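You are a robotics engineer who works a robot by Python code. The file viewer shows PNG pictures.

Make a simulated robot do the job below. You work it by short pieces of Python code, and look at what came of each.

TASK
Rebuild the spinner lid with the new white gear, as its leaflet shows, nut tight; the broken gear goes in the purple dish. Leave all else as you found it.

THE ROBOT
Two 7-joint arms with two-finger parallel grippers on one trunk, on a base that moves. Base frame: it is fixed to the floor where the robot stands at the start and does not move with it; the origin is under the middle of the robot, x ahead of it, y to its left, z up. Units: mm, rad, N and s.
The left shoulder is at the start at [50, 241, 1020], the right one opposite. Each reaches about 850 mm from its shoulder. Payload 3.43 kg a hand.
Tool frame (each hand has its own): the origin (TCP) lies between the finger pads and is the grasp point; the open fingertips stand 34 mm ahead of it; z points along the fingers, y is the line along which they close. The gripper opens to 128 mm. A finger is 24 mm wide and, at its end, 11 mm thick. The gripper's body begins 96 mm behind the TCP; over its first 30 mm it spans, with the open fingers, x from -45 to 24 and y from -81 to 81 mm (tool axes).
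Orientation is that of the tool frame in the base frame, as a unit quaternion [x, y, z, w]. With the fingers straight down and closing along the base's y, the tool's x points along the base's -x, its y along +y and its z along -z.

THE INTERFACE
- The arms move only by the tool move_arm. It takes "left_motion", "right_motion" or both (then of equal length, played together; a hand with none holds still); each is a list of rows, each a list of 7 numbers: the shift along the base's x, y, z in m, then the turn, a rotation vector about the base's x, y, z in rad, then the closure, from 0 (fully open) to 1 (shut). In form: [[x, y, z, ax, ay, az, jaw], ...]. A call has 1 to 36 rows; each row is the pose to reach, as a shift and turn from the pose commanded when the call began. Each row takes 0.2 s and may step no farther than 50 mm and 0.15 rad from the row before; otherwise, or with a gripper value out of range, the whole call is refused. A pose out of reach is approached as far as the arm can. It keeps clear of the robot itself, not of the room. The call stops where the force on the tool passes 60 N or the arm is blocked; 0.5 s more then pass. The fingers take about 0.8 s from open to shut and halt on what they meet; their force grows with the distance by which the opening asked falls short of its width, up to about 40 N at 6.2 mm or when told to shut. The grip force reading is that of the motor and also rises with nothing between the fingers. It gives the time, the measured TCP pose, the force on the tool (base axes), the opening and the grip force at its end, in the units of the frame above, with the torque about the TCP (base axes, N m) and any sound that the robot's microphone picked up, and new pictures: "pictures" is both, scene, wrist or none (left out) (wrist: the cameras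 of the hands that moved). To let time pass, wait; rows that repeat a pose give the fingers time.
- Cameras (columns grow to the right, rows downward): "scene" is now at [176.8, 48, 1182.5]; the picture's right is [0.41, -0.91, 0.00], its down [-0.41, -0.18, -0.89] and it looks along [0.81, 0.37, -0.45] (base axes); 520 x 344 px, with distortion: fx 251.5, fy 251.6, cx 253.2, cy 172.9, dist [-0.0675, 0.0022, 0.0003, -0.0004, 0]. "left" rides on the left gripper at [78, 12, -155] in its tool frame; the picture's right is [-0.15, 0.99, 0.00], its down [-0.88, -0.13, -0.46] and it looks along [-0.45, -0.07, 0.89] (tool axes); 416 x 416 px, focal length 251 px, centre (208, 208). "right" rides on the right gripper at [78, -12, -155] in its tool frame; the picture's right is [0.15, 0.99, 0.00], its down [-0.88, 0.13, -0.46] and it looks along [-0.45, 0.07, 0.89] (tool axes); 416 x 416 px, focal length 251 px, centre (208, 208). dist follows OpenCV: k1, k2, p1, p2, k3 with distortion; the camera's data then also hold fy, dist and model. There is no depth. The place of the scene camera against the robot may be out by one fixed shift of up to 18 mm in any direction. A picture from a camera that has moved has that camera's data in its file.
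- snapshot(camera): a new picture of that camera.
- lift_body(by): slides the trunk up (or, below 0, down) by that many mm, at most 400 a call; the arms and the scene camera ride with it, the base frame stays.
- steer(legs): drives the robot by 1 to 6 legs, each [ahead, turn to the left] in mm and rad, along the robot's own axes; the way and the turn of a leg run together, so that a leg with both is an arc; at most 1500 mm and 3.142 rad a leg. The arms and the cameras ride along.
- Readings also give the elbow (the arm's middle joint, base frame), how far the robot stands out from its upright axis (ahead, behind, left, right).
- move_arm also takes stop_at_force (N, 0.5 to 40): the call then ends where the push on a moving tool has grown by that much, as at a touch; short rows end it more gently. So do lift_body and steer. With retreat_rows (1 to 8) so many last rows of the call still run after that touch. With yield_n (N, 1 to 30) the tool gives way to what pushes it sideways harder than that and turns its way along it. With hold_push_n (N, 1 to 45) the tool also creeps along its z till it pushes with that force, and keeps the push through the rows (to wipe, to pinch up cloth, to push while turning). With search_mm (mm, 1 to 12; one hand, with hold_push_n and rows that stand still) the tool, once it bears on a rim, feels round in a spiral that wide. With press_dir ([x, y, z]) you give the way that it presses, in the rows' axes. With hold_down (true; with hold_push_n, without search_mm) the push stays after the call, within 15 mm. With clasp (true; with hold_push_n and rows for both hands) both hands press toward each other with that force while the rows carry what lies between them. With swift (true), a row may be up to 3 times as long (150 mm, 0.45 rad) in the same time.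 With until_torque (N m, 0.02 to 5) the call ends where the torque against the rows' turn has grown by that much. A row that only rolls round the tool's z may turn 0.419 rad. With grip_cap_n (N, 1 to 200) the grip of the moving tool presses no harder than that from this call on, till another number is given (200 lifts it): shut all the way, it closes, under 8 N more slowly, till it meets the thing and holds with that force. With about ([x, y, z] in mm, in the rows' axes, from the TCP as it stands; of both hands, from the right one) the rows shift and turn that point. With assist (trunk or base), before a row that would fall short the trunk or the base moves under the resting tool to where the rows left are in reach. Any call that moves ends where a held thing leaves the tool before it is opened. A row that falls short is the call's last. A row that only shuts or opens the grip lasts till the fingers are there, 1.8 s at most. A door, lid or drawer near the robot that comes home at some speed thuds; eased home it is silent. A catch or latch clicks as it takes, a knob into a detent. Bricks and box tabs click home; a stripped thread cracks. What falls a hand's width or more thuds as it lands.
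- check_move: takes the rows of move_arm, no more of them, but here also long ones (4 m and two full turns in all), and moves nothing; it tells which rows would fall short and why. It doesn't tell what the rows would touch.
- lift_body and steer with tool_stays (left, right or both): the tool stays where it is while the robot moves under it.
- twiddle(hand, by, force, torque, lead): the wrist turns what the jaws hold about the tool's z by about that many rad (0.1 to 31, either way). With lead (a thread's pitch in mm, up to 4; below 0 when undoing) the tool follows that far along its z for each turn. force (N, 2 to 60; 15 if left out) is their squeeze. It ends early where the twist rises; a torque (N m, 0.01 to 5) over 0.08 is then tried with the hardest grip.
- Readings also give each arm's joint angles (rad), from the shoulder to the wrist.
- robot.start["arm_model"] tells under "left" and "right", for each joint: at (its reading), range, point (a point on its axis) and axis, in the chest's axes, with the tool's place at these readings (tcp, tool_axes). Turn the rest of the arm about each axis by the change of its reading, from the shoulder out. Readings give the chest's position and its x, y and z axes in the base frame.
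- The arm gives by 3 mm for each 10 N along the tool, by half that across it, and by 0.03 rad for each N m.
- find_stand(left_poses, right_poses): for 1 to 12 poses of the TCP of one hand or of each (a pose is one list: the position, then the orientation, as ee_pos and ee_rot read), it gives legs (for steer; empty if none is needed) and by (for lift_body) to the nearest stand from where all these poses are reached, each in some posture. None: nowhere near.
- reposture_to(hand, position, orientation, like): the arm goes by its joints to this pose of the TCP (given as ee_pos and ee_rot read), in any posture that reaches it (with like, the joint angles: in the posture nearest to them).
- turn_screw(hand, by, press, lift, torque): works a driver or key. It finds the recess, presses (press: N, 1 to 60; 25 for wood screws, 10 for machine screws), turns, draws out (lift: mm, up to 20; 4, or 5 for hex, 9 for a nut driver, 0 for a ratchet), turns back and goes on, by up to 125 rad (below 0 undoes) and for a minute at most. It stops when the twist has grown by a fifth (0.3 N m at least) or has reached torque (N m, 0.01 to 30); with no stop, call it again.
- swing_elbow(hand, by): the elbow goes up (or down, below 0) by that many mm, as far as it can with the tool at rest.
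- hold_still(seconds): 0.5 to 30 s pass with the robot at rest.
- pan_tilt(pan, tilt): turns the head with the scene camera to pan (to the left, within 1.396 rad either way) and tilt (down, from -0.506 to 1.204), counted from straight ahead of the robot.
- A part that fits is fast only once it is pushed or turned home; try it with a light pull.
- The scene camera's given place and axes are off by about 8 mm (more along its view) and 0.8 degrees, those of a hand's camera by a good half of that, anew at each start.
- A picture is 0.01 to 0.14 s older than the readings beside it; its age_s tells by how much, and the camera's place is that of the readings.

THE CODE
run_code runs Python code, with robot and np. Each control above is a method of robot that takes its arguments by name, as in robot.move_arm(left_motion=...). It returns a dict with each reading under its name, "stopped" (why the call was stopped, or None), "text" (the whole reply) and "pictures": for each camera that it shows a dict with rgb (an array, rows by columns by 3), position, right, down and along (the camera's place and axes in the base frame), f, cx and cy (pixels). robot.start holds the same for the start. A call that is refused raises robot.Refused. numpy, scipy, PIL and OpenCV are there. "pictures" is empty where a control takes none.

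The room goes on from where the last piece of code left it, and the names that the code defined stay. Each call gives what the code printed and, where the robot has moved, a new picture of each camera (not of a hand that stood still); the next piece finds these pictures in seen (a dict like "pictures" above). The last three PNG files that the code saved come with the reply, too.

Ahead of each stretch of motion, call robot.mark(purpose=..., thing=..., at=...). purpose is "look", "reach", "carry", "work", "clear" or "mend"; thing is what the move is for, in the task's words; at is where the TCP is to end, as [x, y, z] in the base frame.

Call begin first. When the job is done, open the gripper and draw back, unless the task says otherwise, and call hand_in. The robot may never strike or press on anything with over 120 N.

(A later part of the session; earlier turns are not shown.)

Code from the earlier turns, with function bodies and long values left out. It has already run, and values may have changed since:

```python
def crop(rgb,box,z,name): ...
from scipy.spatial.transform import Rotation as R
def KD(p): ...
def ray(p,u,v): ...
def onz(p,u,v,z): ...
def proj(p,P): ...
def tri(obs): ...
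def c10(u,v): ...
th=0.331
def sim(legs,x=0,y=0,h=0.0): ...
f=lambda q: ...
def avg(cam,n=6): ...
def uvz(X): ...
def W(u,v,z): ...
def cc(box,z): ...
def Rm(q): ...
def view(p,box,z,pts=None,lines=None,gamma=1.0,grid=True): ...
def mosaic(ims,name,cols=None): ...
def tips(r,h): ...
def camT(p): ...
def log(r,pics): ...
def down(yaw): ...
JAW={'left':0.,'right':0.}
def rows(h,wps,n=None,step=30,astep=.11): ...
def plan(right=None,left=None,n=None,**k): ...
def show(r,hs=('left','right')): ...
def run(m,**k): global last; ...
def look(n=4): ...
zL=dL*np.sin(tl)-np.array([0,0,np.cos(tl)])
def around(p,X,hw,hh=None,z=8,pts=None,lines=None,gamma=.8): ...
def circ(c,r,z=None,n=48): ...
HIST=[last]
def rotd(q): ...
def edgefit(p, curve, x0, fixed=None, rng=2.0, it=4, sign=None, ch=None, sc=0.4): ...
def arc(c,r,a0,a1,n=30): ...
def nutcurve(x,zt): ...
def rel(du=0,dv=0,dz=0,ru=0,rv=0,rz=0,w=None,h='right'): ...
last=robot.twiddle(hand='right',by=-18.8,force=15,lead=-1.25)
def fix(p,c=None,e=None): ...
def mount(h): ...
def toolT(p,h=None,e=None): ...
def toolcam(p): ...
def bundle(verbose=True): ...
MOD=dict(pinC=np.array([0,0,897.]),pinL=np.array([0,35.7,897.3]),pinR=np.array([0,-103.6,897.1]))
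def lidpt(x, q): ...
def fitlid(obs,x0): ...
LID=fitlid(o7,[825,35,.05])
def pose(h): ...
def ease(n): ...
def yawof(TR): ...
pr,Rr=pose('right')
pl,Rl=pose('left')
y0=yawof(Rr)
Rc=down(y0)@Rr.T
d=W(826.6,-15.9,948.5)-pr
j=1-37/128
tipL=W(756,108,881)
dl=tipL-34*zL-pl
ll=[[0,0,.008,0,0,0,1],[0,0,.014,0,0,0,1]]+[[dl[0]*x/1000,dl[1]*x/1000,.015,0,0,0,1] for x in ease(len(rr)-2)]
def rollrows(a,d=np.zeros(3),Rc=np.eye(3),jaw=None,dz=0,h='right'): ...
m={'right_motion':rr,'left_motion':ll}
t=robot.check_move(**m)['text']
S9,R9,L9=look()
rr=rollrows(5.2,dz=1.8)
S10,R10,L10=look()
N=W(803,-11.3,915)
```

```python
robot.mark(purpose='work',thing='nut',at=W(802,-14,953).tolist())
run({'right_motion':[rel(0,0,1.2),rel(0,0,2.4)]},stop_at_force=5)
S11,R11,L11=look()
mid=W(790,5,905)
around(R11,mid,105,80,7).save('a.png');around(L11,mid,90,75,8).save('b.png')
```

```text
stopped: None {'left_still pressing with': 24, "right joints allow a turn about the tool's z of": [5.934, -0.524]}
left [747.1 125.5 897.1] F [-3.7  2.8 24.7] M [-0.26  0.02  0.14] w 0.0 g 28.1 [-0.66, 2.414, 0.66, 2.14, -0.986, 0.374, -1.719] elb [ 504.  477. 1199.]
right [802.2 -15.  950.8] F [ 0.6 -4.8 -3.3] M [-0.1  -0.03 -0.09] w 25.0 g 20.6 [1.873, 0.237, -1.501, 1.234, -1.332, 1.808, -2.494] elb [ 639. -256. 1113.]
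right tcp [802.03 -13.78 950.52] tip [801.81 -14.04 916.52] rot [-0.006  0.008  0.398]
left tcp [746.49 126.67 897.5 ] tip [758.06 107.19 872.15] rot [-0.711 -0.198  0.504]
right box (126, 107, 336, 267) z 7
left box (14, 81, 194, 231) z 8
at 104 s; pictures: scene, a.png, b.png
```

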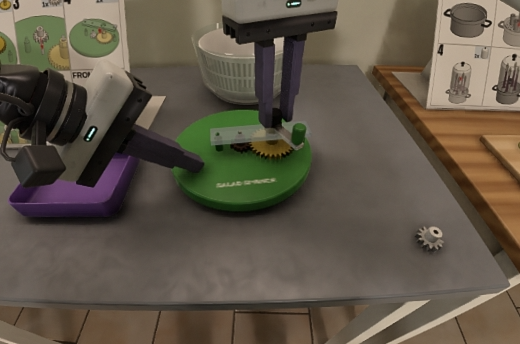

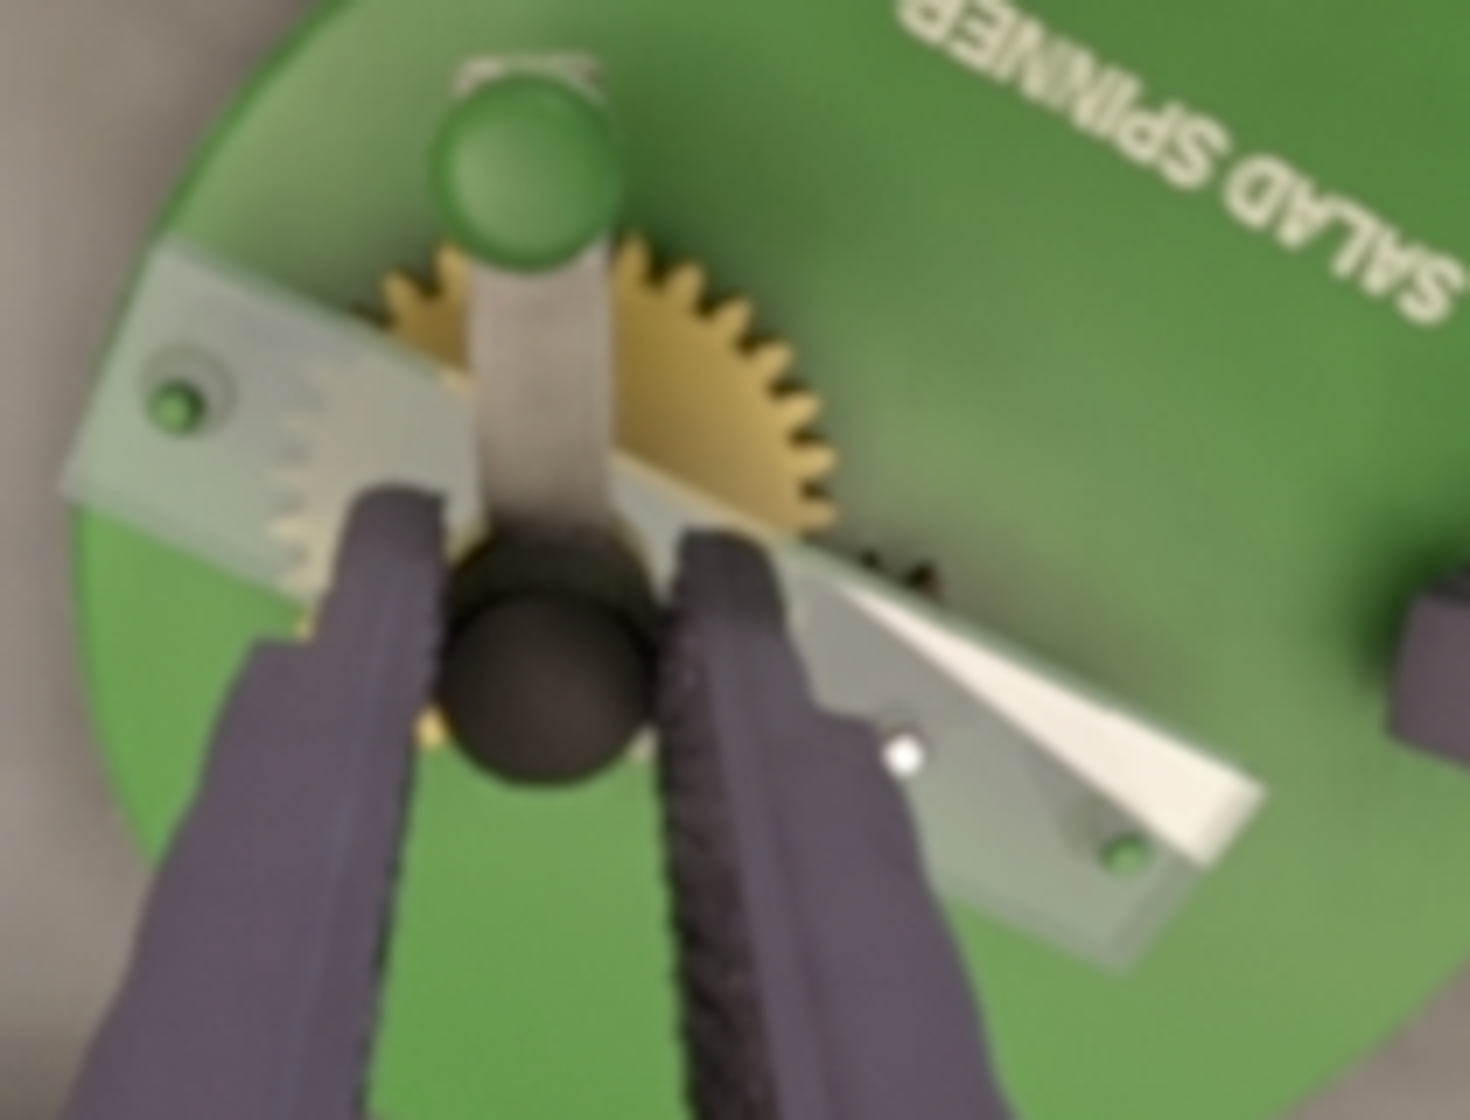

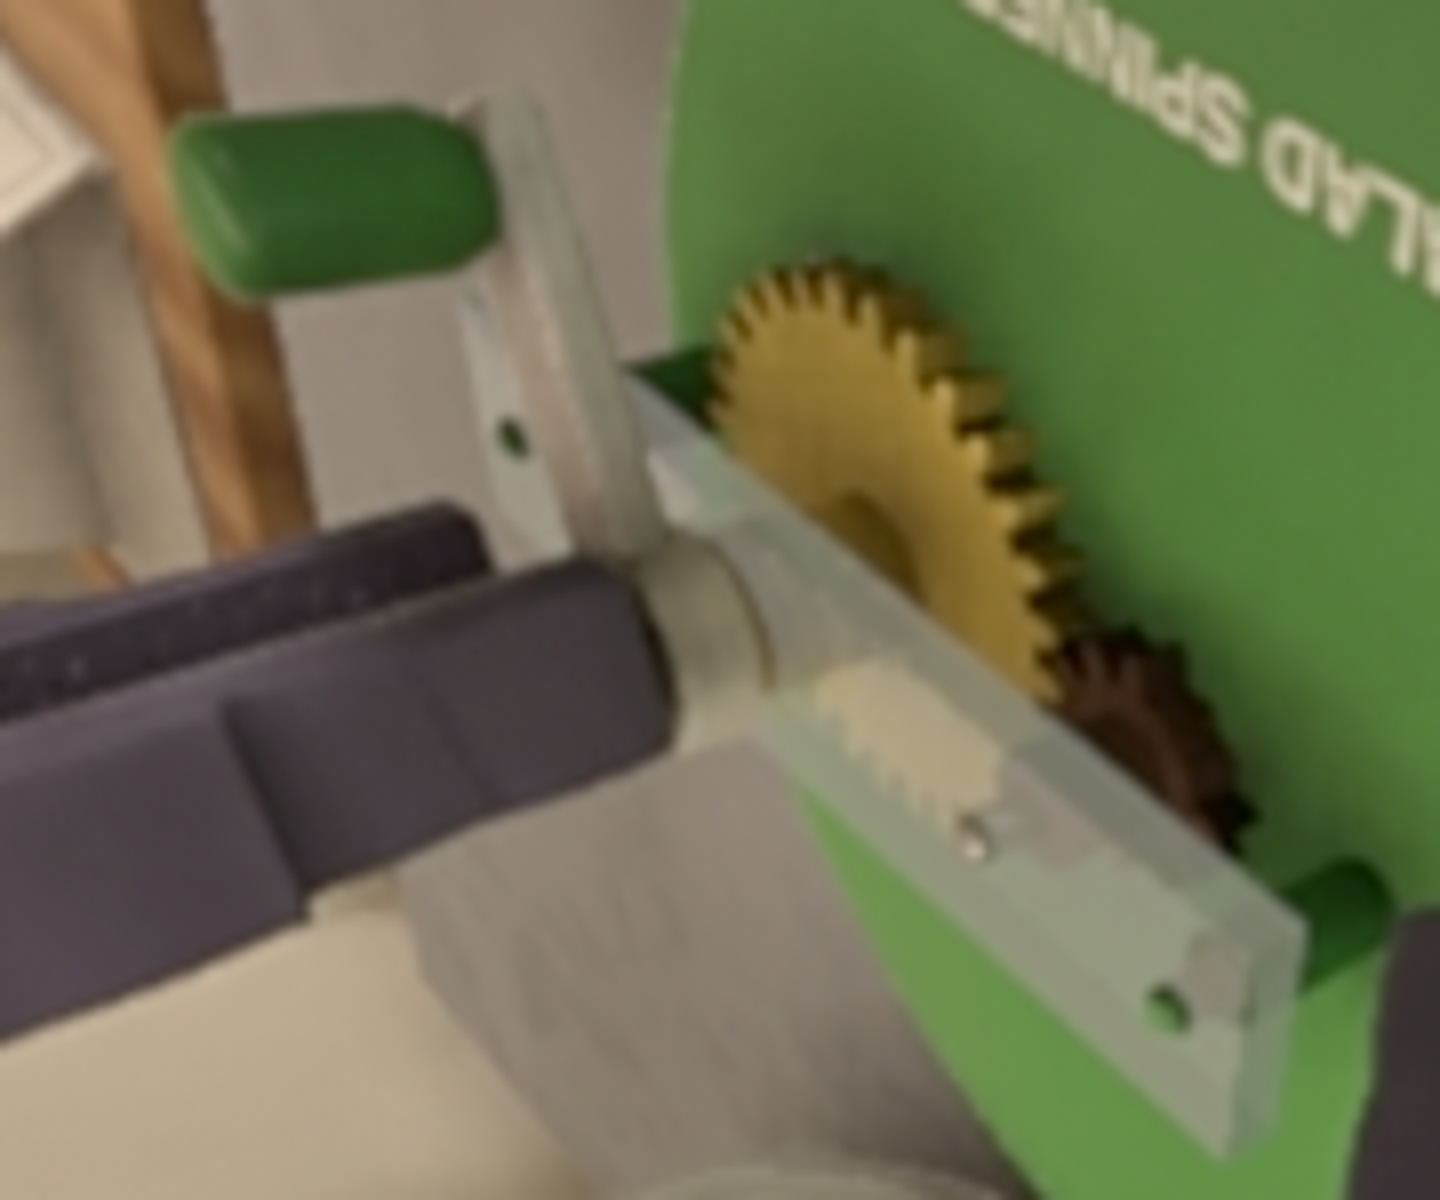

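```python
r11=cc((126,107),7);l11=cc((14,81),8)
LID=fitlid([('pinL',R11,*r11(1126,856)),('pinC',R11,*r11(904,756)),('pinR',R11,*r11(173,410)),('pinL',L11,*l11(1161,1010)),('pinC',L11,*l11(972,838)),('pinR',L11,*l11(507,437))],[803,40,.03])
A=lidpt(LID,[0,-52.5,929.2]);print(uvz(A))
robot.mark(purpose='work',thing='nut',at=[A[0],A[1],949.5])
run({'right_motion':[rel(0,0,-2.4,w=38)]},grip_cap_n=200)
def windback(A,z,yaw):
    pr,Rr=pose('right');y0=yawof(Rr);d=np.array([A[0],A[1],z])-pr;print('shift',uvz(d),y0)
    run({'right_motion':rollrows(yaw-y0,d)})
windback(A,949.3,-4.3)
def nutoff(ztop):
    global Sx,Rx,Lx
    Sx,Rx,Lx=look();T=toolcam(Rx);pr,Rr=pose('right');zt=pr[2]-ztop
    x,e=edgefit(T,lambda x:nutcurve([x[0],x[1],12.25],zt)[:1],[0,0],rng=4);o=Rr@np.array([x[0],x[1],0]);print('nut in tool',zt,x,e,'-> uv',uvz(o))
    mosaic([around(T,[0,0,30],40,40,8,None,nutcurve([*x,12.25],zt)),around(Lx,pr-[0,0,34],40,40,8)],'a.png');return o
o=nutoff(929.2)
```

```text
lid [802.587  41.26    0.078] res [ 0.   0.   0.  -0.7  0.1 -0.1  0.1  0.3 -0.5  0.4 -0.3  0.4]
[806.698 -11.079 929.2  ]
stopped: None {'left_still pressing with': 24, "right joints allow a turn about the tool's z of": [5.934, -0.524]}
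left [747.1 125.5 897.1] F [-1.9  2.9 23.3] M [-0.29 -0.02  0.12] w 0.0 g 27.2 [-0.66, 2.416, 0.66, 2.142, -0.988, 0.372, -1.717] elb [ 499.  476. 1202.]
right [803.  -12.2 949.5] F [-0.4 -0.9  0.2] M [ 0.01 -0.    0.  ] w 37.6 g 0.1 [1.869, 0.237, -1.499, 1.234, -1.332, 1.799, -2.494] elb [ 642. -253. 1114.]
shift [ 3.847  1.026 -0.735] 0.39651659276412105
Traceback (most recent call last):
  File "code24", line 10, in <module>
    windback(A,949.3,-4.3)
    ~~~~~~~~^^^^^^^^^^^^^^
  File "code24", line 9, in windback
    run({'right_motion':rollrows(yaw-y0,d)})
    ~~~^^^^^^^^^^^^^^^^^^^^^^^^^^^^^^^^^^^^^
  File "code9", line 76, in run
    last=robot.move_arm(**m,**k)
Refused: row 1 steps farther than a row can; nothing moved
at 105 s; pictures: scene, right
```

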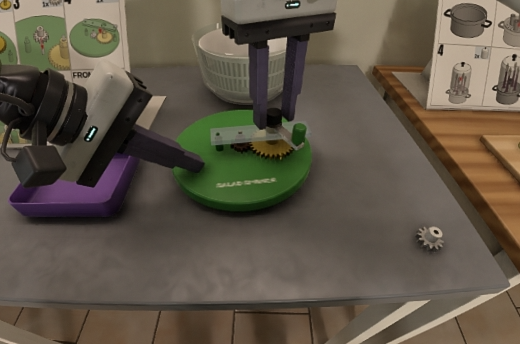

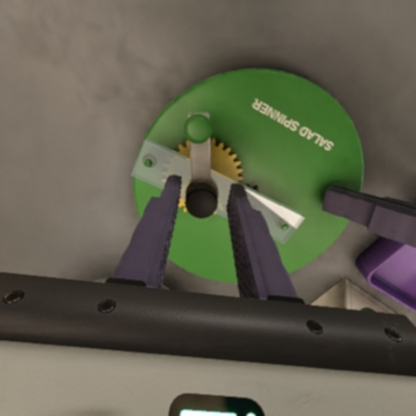

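```python
def nutoff(ztop):
    global Sx,Rx,Lx
    Sx,Rx,Lx=look();T=toolcam(Rx);pr,Rr=pose('right');zt=pr[2]-ztop
    x,e=edgefit(T,lambda x:nutcurve([x[0],x[1],12.25],zt)[:1],[0,0],rng=5);o=Rr@np.array([x[0],x[1],0]);print('nut in tool',zt,x,e,'-> uv',uvz(o))
    mosaic([around(T,[0,0,30],40,40,8,None,nutcurve([*x,12.25],zt)),around(Lx,pr-[0,0,34],40,40,8)],'a.png');return o
def windback(d,yaw):
    pr,Rr=pose('right');y0=yawof(Rr);print('shift',uvz(d),y0)
    run({'right_motion':[[*(d/1000),0,0,np.sign(yaw-y0)*.1,JAW['right']]]+rollrows(yaw-y0,d)})
o=nutoff(929.2)
windback(o*[1,1,0]+[0,0,-.4],-4.3)
o=nutoff(929.2)
```

```text
right tcp [802.69 -11.98 950.57] tip [802.52 -11.93 916.57] rot [0.002 0.005 0.397]
left tcp [746.54 126.76 897.47] tip [758.14 107.25 872.15] rot [-0.712 -0.199  0.504]
nut in tool 20.835102528921084 [-4.025 -1.805] 0.10773370097400156 -> uv [ 4.41  -0.111 -0.022]
right box (164, 155, 244, 235) z 8
left box (44, 121, 124, 201) z 8
shift [ 4.41  -0.111 -0.4  ] 0.39651659276412105
stopped: None {'left_still pressing with': 24, "right joints allow a turn about the tool's z of": [1.222, -5.061]}
left [747.1 125.5 897.1] F [-2.1  2.  24.1] M [-0.24 -0.03  0.13] w 0.0 g 28.3 [-0.661, 2.416, 0.66, 2.14, -0.988, 0.37, -1.719] elb [ 499.  476. 1202.]
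right [807.4 -11.5 950.4] F [0.6 0.2 0.1] M [-0.03  0.02 -0.02] w 37.6 g 0.0 [2.136, 0.188, -1.946, 1.22, -0.97, 1.552, 2.086] elb [ 611. -242. 1181.]
right tcp [805.69 -11.74 949.99] tip [805.81 -11.9  915.99] rot [-0.007  0.002  1.983]
left tcp [746.46 126.78 897.51] tip [758.05 107.26 872.19] rot [-0.712 -0.199  0.503]
nut in tool 20.99629707838085 [ 1.432 -0.951] 0.10841267597203381 -> uv [ 1.445 -0.931  0.01 ]
right box (164, 155, 244, 235) z 8
left box (45, 124, 125, 204) z 8
at 109 s; pictures: scene, right, a.png
```

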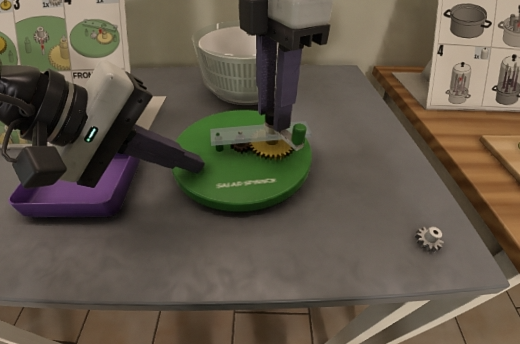

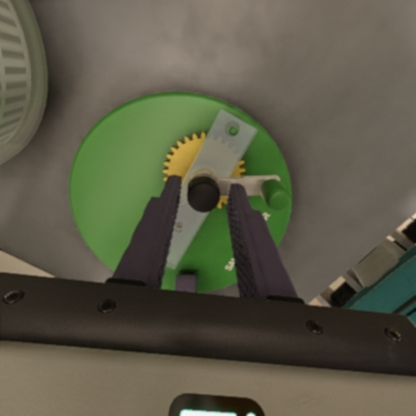

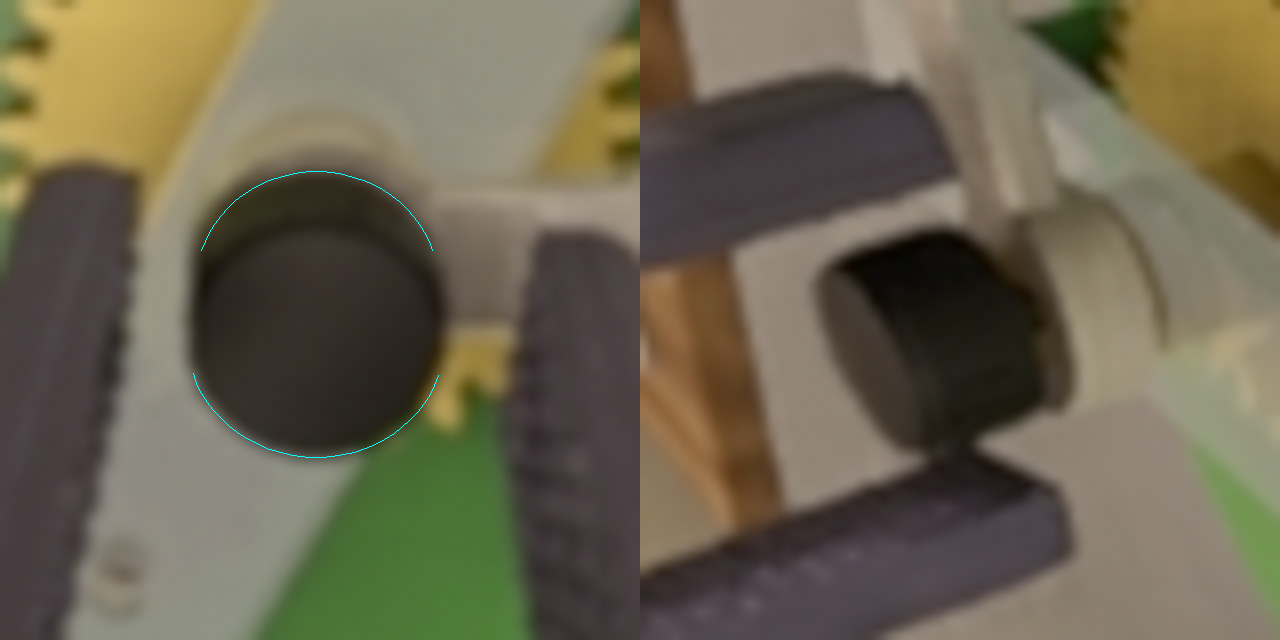

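```python
def stroke(o,a=4.5,pull=2.6):
    d=o*[1,1,0]
    robot.mark(purpose='work',thing='nut',at=(pose('right')[0]+d+[0,0,3]).tolist())
    run({'right_motion':[[*(d/1000),0,0,0,1-28/128],[*(d/1000),0,0,0,1]]})
    n=16;rr=[[0,0,a/6.283*x/1000,0,0,a*x,1] for x in ease(n)]
    rr.append([0,0,(a/6.283+pull)/1000,0,0,a,1])
    run({'right_motion':rr});HIST.append(last)
stroke(o*.8)
o=nutoff(929.9)
```

```text
stopped: None {'left_still pressing with': 24, "right joints allow a turn about the tool's z of": [1.222, -5.061]}
left [747.1 125.5 897.1] F [-2.9  2.1 23.9] M [-0.3  -0.01  0.07] w 0.0 g 27.4 [-0.661, 2.416, 0.66, 2.14, -0.988, 0.37, -1.719] elb [ 499.  476. 1202.]
right [808.6 -11.5 950.6] F [-0.1 -0.2  0.2] M [ 0.01 -0.03 -0.04] w 24.9 g 40.5 [2.133, 0.187, -1.946, 1.213, -0.972, 1.552, 2.08] elb [ 615. -243. 1178.]
stopped: None {'left_still pressing with': 24, "right joints allow a turn about the tool's z of": [5.76, -0.698]}
left [747.1 125.5 897.1] F [-2.8  2.6 24.1] M [-0.29 -0.03  0.05] w 0.0 g 27.4 [-0.661, 2.414, 0.663, 2.14, -0.986, 0.374, -1.723] elb [ 499.  479. 1203.]
right [807.3 -13.1 953.7] F [ 1.4  0.4 -0.4] M [ 0.02 -0.04 -0.03] w 24.6 g 39.7 [1.876, 0.229, -1.501, 1.206, -1.333, 1.805, -2.316] elb [ 640. -251. 1115.]
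right tcp [806.17 -13.14 952.34] tip [806.12 -13.16 918.34] rot [-0.001  0.001  0.201]
left tcp [746.58 126.77 897.44] tip [758.15 107.23 872.14] rot [-0.712 -0.198  0.502]
nut in tool 23.11777161440193 [-0.586  0.326] 0.1314841511454729 -> uv [ 0.509  0.436 -0.001]
right box (164, 155, 244, 235) z 8
left box (42, 124, 122, 204) z 8
at 114 s; pictures: scene, right, a.png
```

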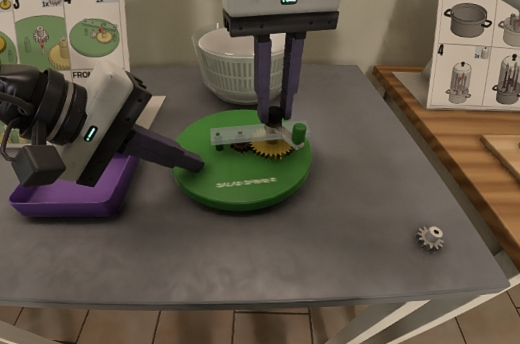

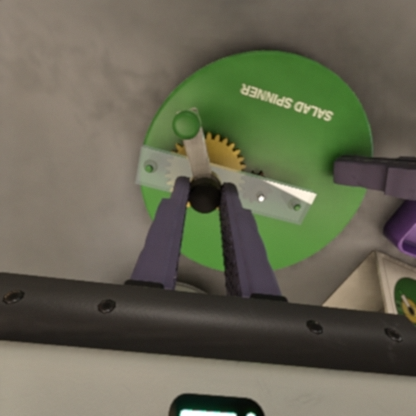

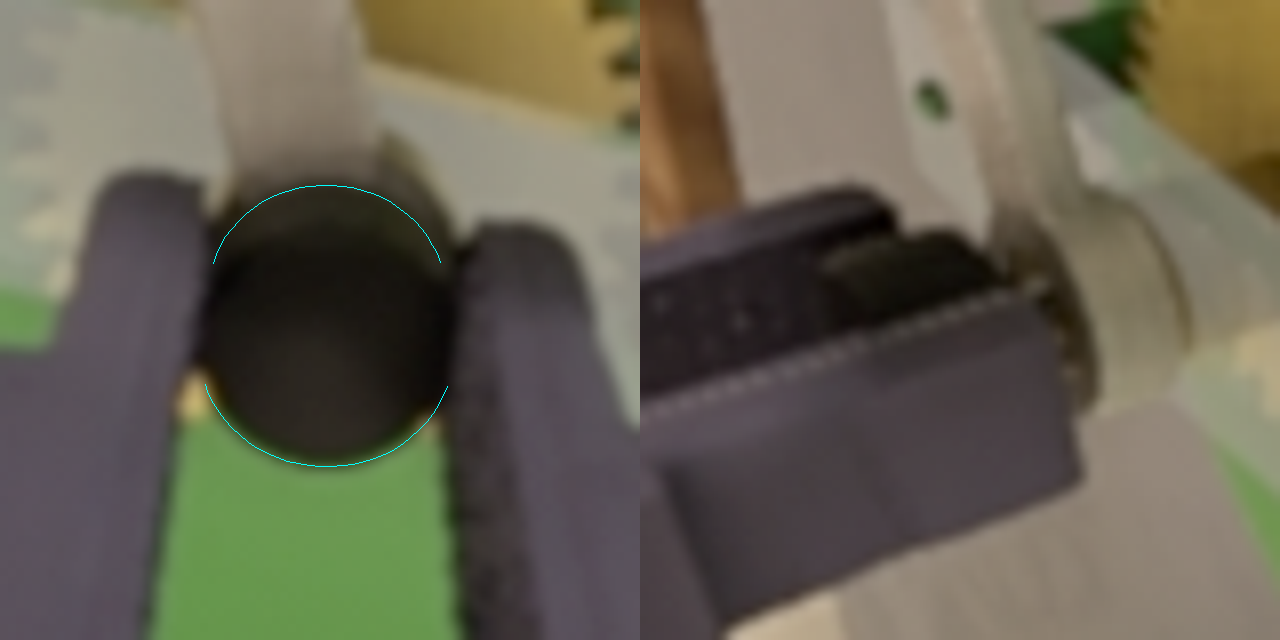

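```python
robot.mark(purpose='carry',thing='nut',at=W(807,-13,969).tolist())
run({'right_motion':[rel(0,0,z) for z in(4,10,16)]},stop_at_force=5)
S12,R12,L12=look()
o=nutoff(pose('right')[0][2]-21)
A=W(807,-12,910)
around(L12,A,40,40,14).save('b.png');around(S12,A,40,40,14).save('c.png')
```

```text
stopped: None {'left_still pressing with': 24, "right joints allow a turn about the tool's z of": [5.76, -0.698]}
left [747.1 125.5 897.1] F [-1.8  2.  23.5] M [-0.25 -0.04  0.06] w 0.0 g 27.8 [-0.661, 2.414, 0.663, 2.14, -0.986, 0.374, -1.723] elb [ 503.  475. 1204.]
right [808.  -12.7 968.4] F [-0.2  0.1  0.6] M [-0.01 -0.02 -0.03] w 24.6 g 39.8 [1.901, 0.211, -1.489, 1.164, -1.323, 1.834, -2.334] elb [ 639. -246. 1122.]
right tcp [808.41 -12.89 969.75] tip [808.34 -12.86 935.75] rot [0.001 0.002 0.204]
left tcp [746.55 125.27 897.6 ] tip [758.11 105.74 872.28] rot [-0.712 -0.198  0.501]
right tcp [808.41 -12.89 969.75] tip [808.34 -12.86 935.75] rot [0.001 0.002 0.204]
left tcp [746.55 125.27 897.6 ] tip [758.11 105.74 872.28] rot [-0.712 -0.198  0.501]
nut in tool 21.0 [0.562 0.192] 0.13031781715309215 -> uv [-0.589  0.074  0.001]
right box (164, 155, 244, 235) z 8
left box (26, 132, 106, 212) z 8
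left box (52, 123, 132, 203) z 14
scene box (233, 82, 313, 162) z 14
at 115 s; pictures: scene, right, a.png, b.png, c.png
```

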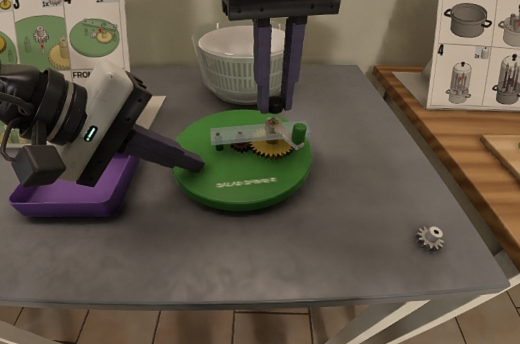

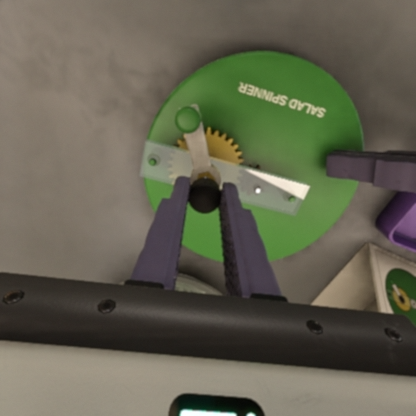

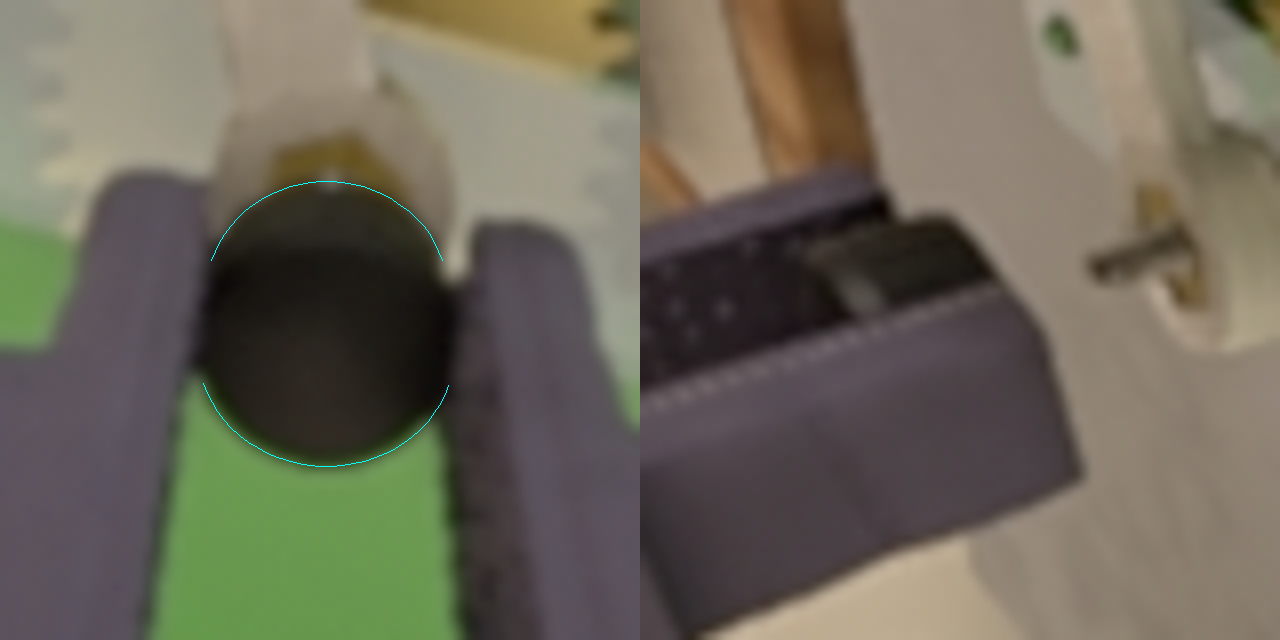

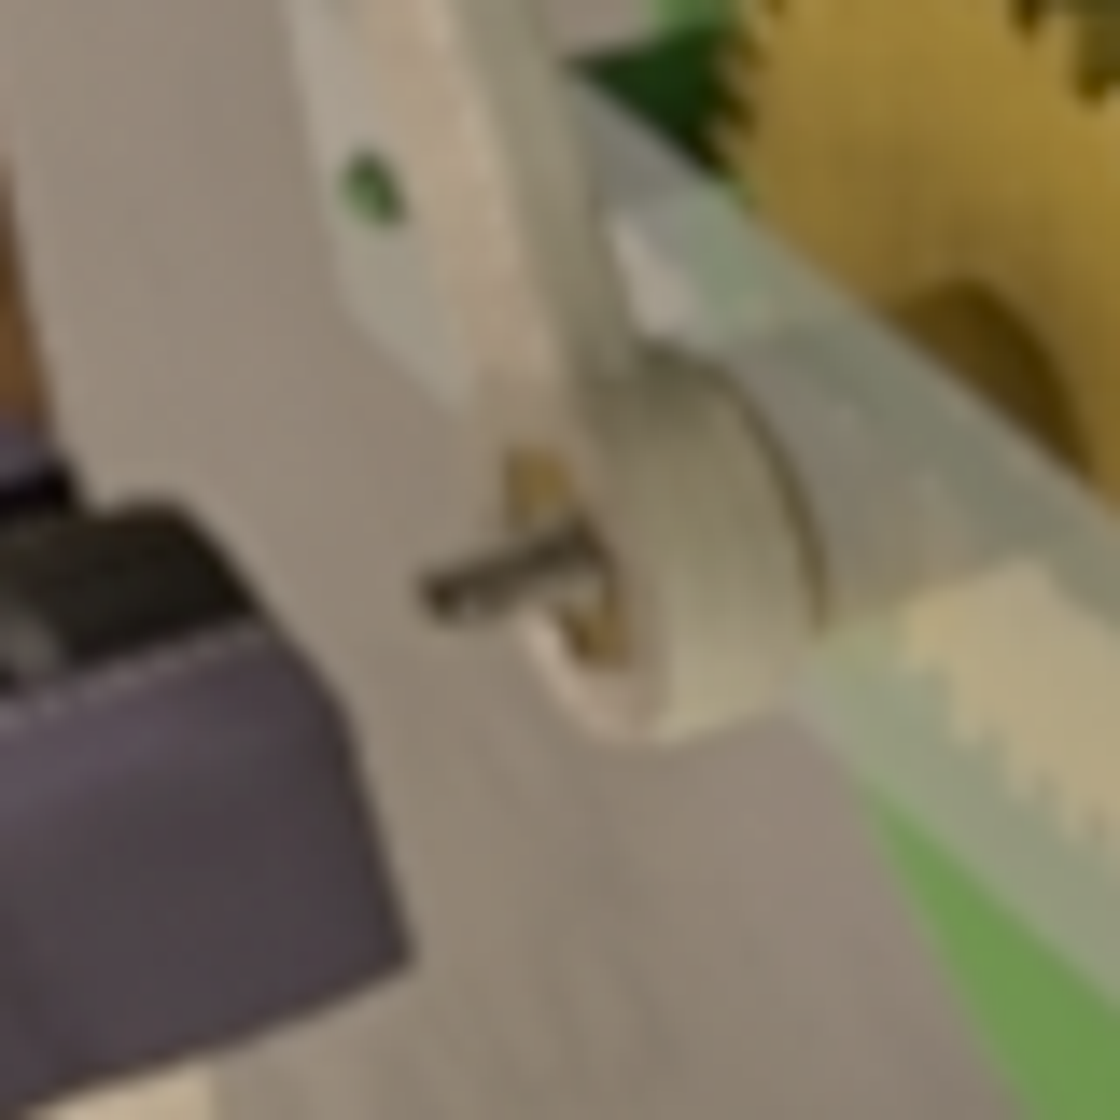

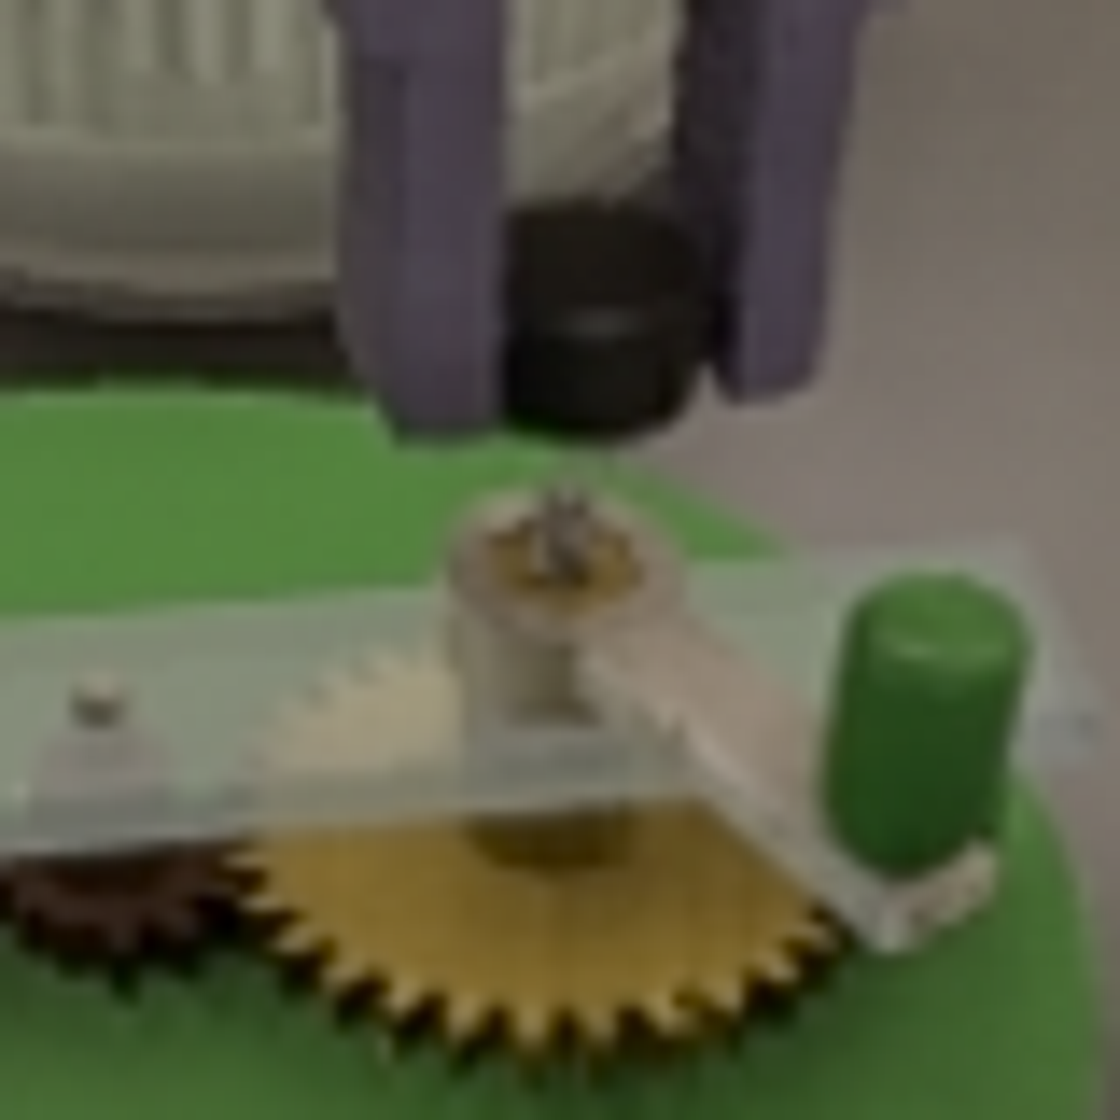

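```python
NUTP=np.array([675,-95])
robot.mark(purpose='carry',thing='nut',at=W(*NUTP,879).tolist())
run(plan(right=[(W(800,-30,988),None,None),(W(720,-82,980),None,None),(W(*NUTP+[3,1],925),down(0),None),(W(*NUTP,890),down(0),None)]))
run({'right_motion':[rel(0,0,-z) for z in np.arange(2.5,21,2.5)]},stop_at_force=2.5)
S13,R13,L13=look()
mosaic([around(p_,W(*NUTP,850),40,40,8) for p_ in(S13,R13)],'a.png')
around(S13,W(795,0,900),70,45,11).save('b.png');around(L13,mid,90,75,8).save('c.png')
```

```text
stopped: None {'left_still pressing with': 24, "right joints allow a turn about the tool's z of": [5.236, -1.222]}
left [747.1 125.5 897.1] F [-2.3  0.6 22.9] M [-0.29  0.01  0.05] w 0.0 g 27.6 [-0.663, 2.414, 0.661, 2.14, -0.988, 0.372, -1.723] elb [ 503.  475. 1204.]
right [675.6 -92.4 889.7] F [0.3 0.1 0.2] M [0.04 0.04 0.  ] w 24.6 g 40.3 [1.908, 0.679, -1.609, 2.011, -1.258, 1.618, -1.801] elb [ 591. -382. 1104.]
stopped: stopped in row 8 (right hand): the force on the tool changed by as much as was asked; the commanded pose now lies on the row's line, as far along as the tool got {'left_still pressing with': 24, "right joints allow a turn about the tool's z of": [5.236, -1.222], 'stopped in row 8 (right hand)': "the force on the tool changed by as much as was asked; the commanded pose now lies on the row's line, as far along as the tool got"}
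left [747.1 125.5 897.1] F [-1.9  2.5 23.2] M [-0.29 -0.03  0.04] w 0.0 g 27.9 [-0.663, 2.414, 0.661, 2.14, -0.988, 0.372, -1.723] elb [ 503.  475. 1204.]
right [675.3 -94.9 875.1] F [ 0.6 -0.1  0.1] M [-0.01  0.01 -0.03] w 24.6 g 40.4 [1.881, 0.688, -1.623, 2.028, -1.292, 1.597, -1.796] elb [ 592. -382. 1099.]
right tcp [676.28 -93.91 875.07] tip [676.33 -93.9  841.07] rot [ 0.    -0.002  0.003]
left tcp [746.58 125.29 897.64] tip [758.13 105.75 872.32] rot [-0.712 -0.198  0.5  ]
scene box (300, 171, 380, 251) z 8
right box (163, 156, 243, 236) z 8
scene box (196, 88, 336, 178) z 11
left box (15, 83, 195, 233) z 8
at 119 s; pictures: scene, right, a.png, b.png, c.png
```

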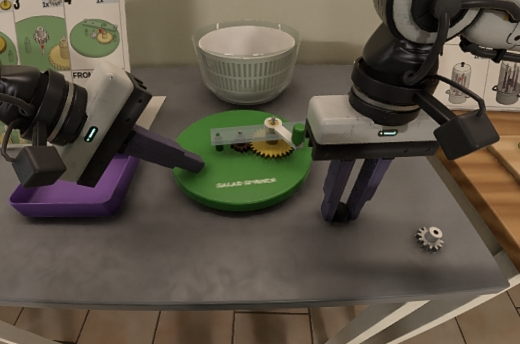

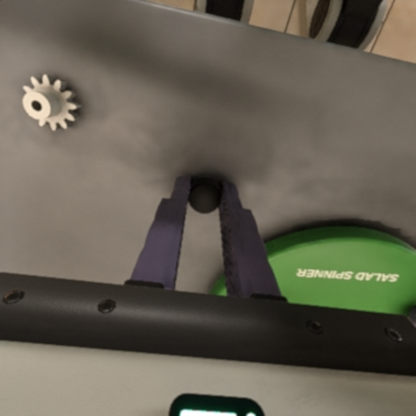

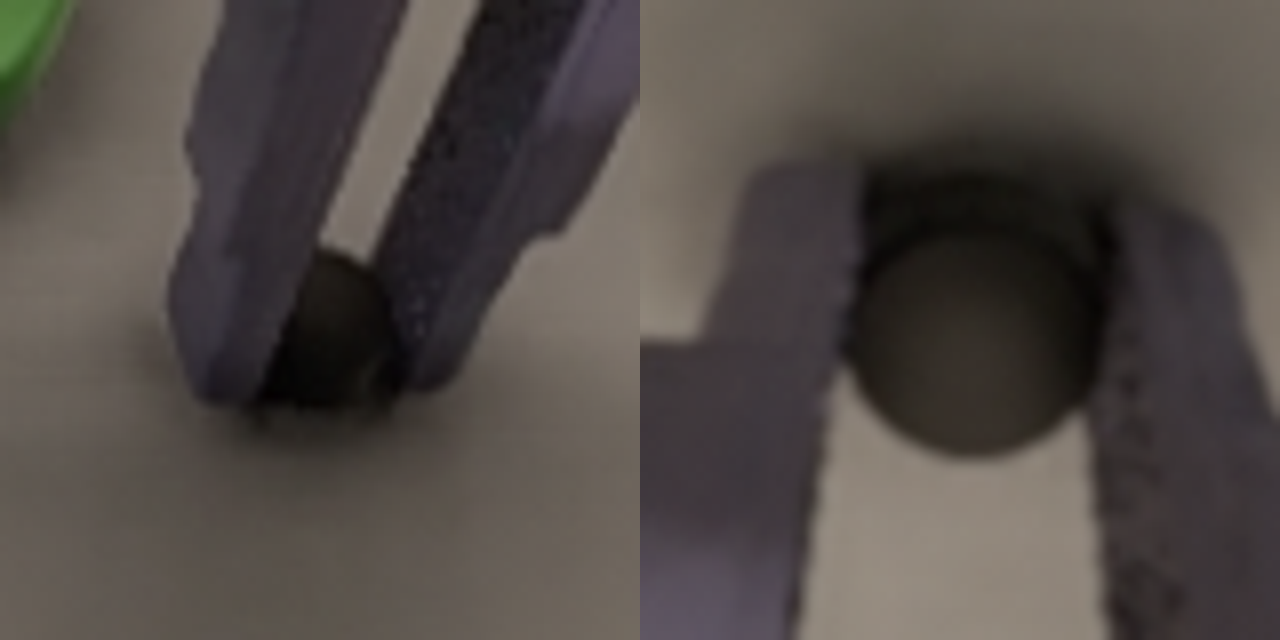

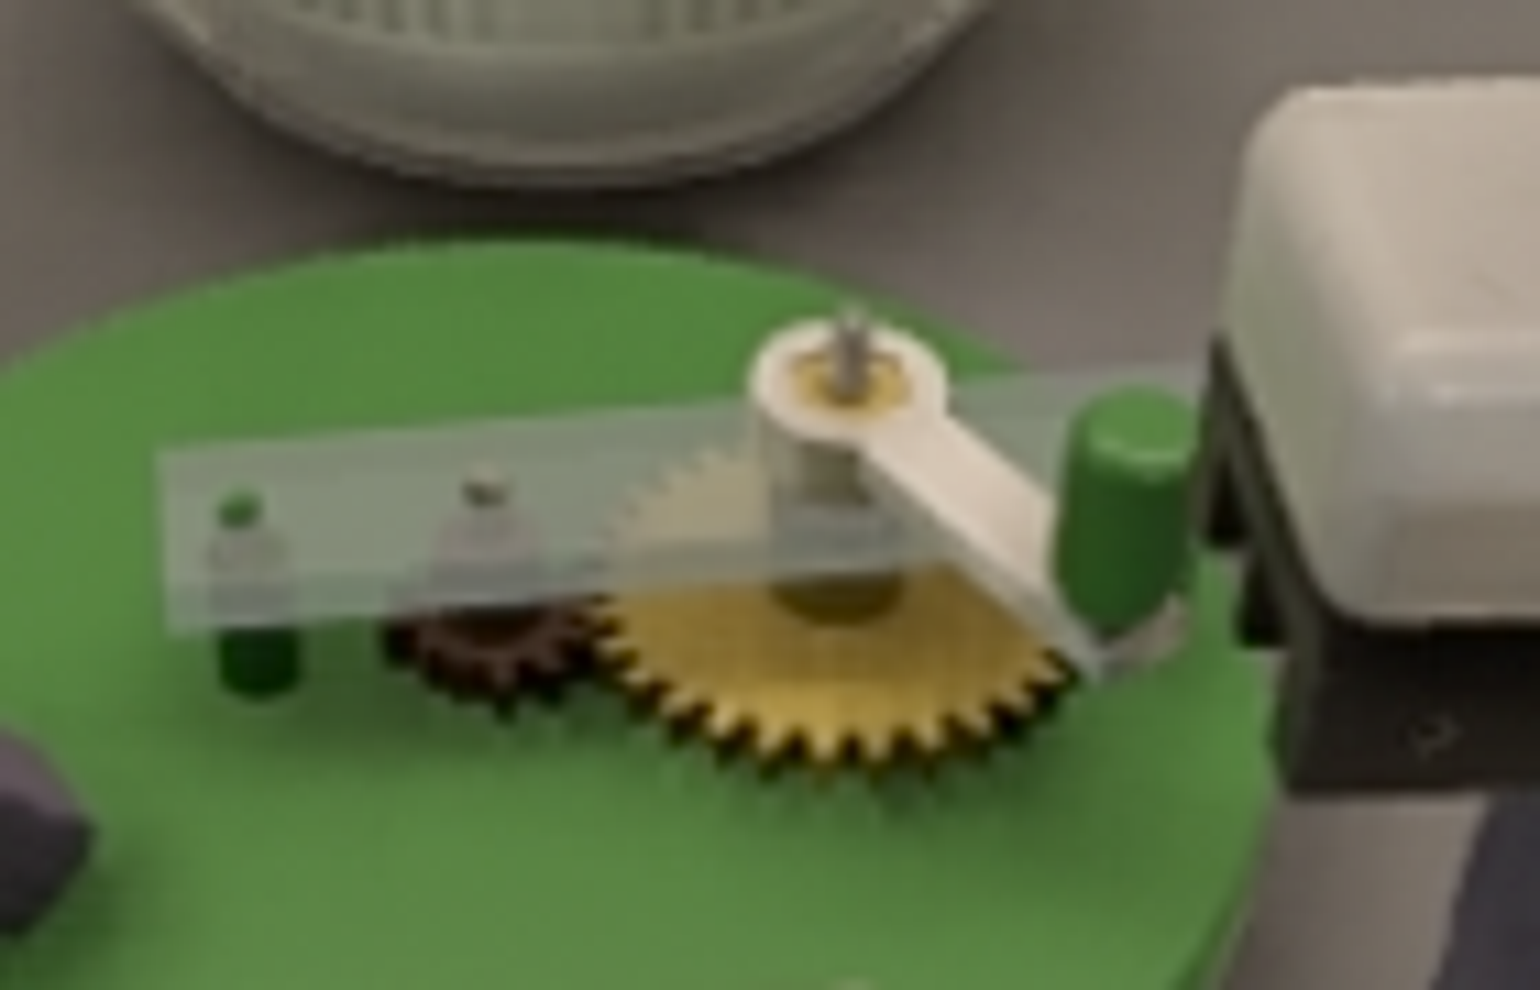

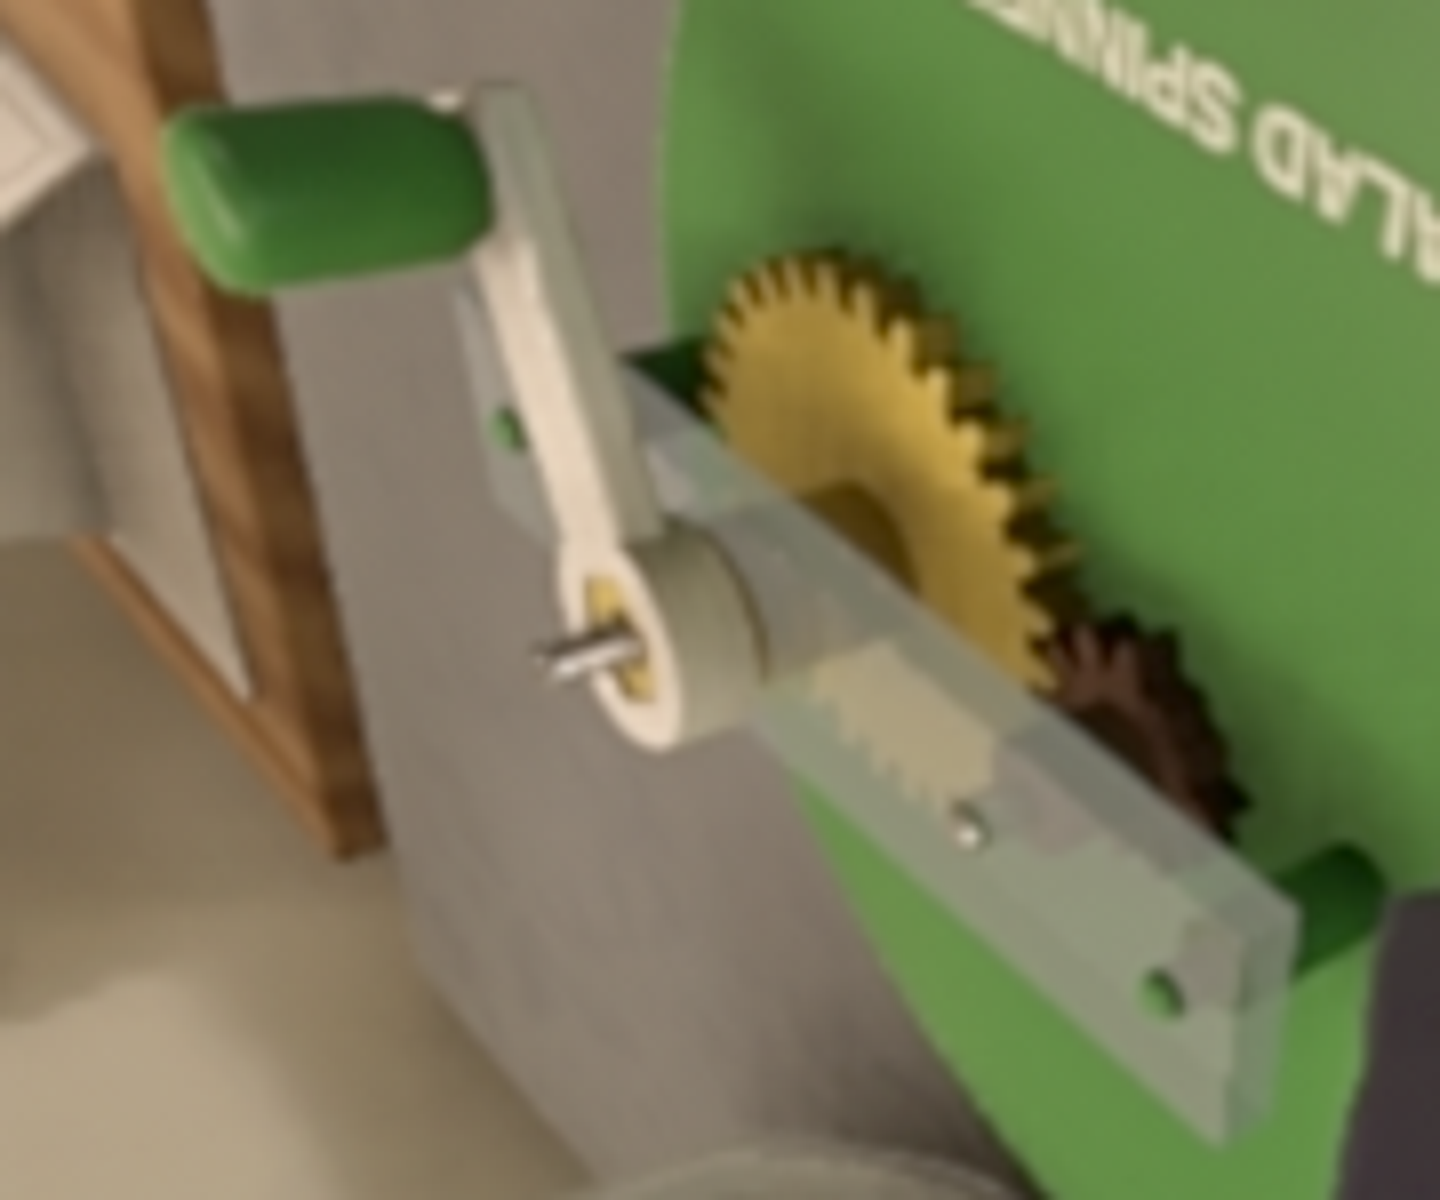

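```python
ZT=839;NUTP=np.array([675.8,-94.4])
s13=cc((196,88),11);l13=cc((15,83),8)
K,e=tri([(fix(S13),*s13(1140,425)),(fix(L13),*l13(200,197)),(fix(R12),188,120)]);H,e2=tri([(fix(S13),*s13(848,380)),(fix(L13),*l13(620,640))]);print(uvz(K),e,uvz(H),e2)
print('stud',uvz(tri([(fix(S13),*s13(850,316)),(fix(L13),*l13(548,668))])[0]))
d=uvz(H-K);cy=np.arctan2(d[1],d[0]);print(cy,np.hypot(*d[:2]))
robot.mark(purpose='clear',thing='nut',at=W(*NUTP,876).tolist())
run({'right_motion':[rel(w=40)]})
h=uvz(H);tg=W(807,-12,952)
robot.mark(purpose='reach',thing='crank',at=W(807,-12,932).tolist())
run(plan(right=[(W(*NUTP+[1,0],915),None,40),(W(740,-85,985),down(.2),40),(W(803,-18,985),down(cy),40),(tg,down(cy),40)]))
S14,R14,L14=look()
around(R14,mid,105,85,7).save('a.png');around(L14,mid,90,75,8).save('b.png')
```

```text
[759.392 -42.29  934.812] [1.1754484815235131, 1.1731943172120534, 0.506380683231307] [806.013 -11.262 910.663] [0.6834551979424013, 0.6834551979423984]
stud [806.863 -11.287 920.345]
0.5872054897662512 56.002825696709216
stopped: None {'left_mean force': [-2.78, 0.91, 23.47], 'left_still pressing with': 24, 'right_mean force': [0.12, 0.37, 0.56], "right joints allow a turn about the tool's z of": [5.236, -1.222]}
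left [747.1 125.5 897.1] F [-2.1  1.2 22.9] M [-0.26 -0.01  0.07] w 0.0 g 27.7 [-0.663, 2.414, 0.661, 2.14, -0.988, 0.372, -1.723] elb [ 503.  475. 1204.]
right [675.1 -95.1 874.8] F [ 0.1  0.1 -0.3] M [-0.03 -0.04 -0.04] w 39.6 g 0.1 [1.881, 0.689, -1.623, 2.032, -1.293, 1.595, -1.794] elb [ 592. -385. 1097.]
stopped: None {'left_still pressing with': 24, "right joints allow a turn about the tool's z of": [6.109, -0.175]}
left [747.1 125.5 897.1] F [-2.7  1.6 23.7] M [-0.31 -0.04  0.05] w 0.0 g 27.3 [-0.663, 2.414, 0.661, 2.14, -0.988, 0.372, -1.723] elb [ 503.  475. 1204.]
right [806.7 -11.1 952.2] F [0.7 0.4 0.4] M [-0.03 -0.01  0.  ] w 39.6 g 0.1 [1.923, 0.229, -1.583, 1.213, -1.269, 1.756, -2.705] elb [ 637. -252. 1128.]
right tcp [805.55 -11.34 951.99] tip [805.5  -11.46 917.99] rot [-0.003  0.002  0.585]
left tcp [746.56 125.25 897.64] tip [758.11 105.71 872.32] rot [-0.712 -0.198  0.5  ]
right box (126, 101, 336, 271) z 7
left box (15, 83, 195, 233) z 8
at 122 s; pictures: scene, right, a.png, b.png
```

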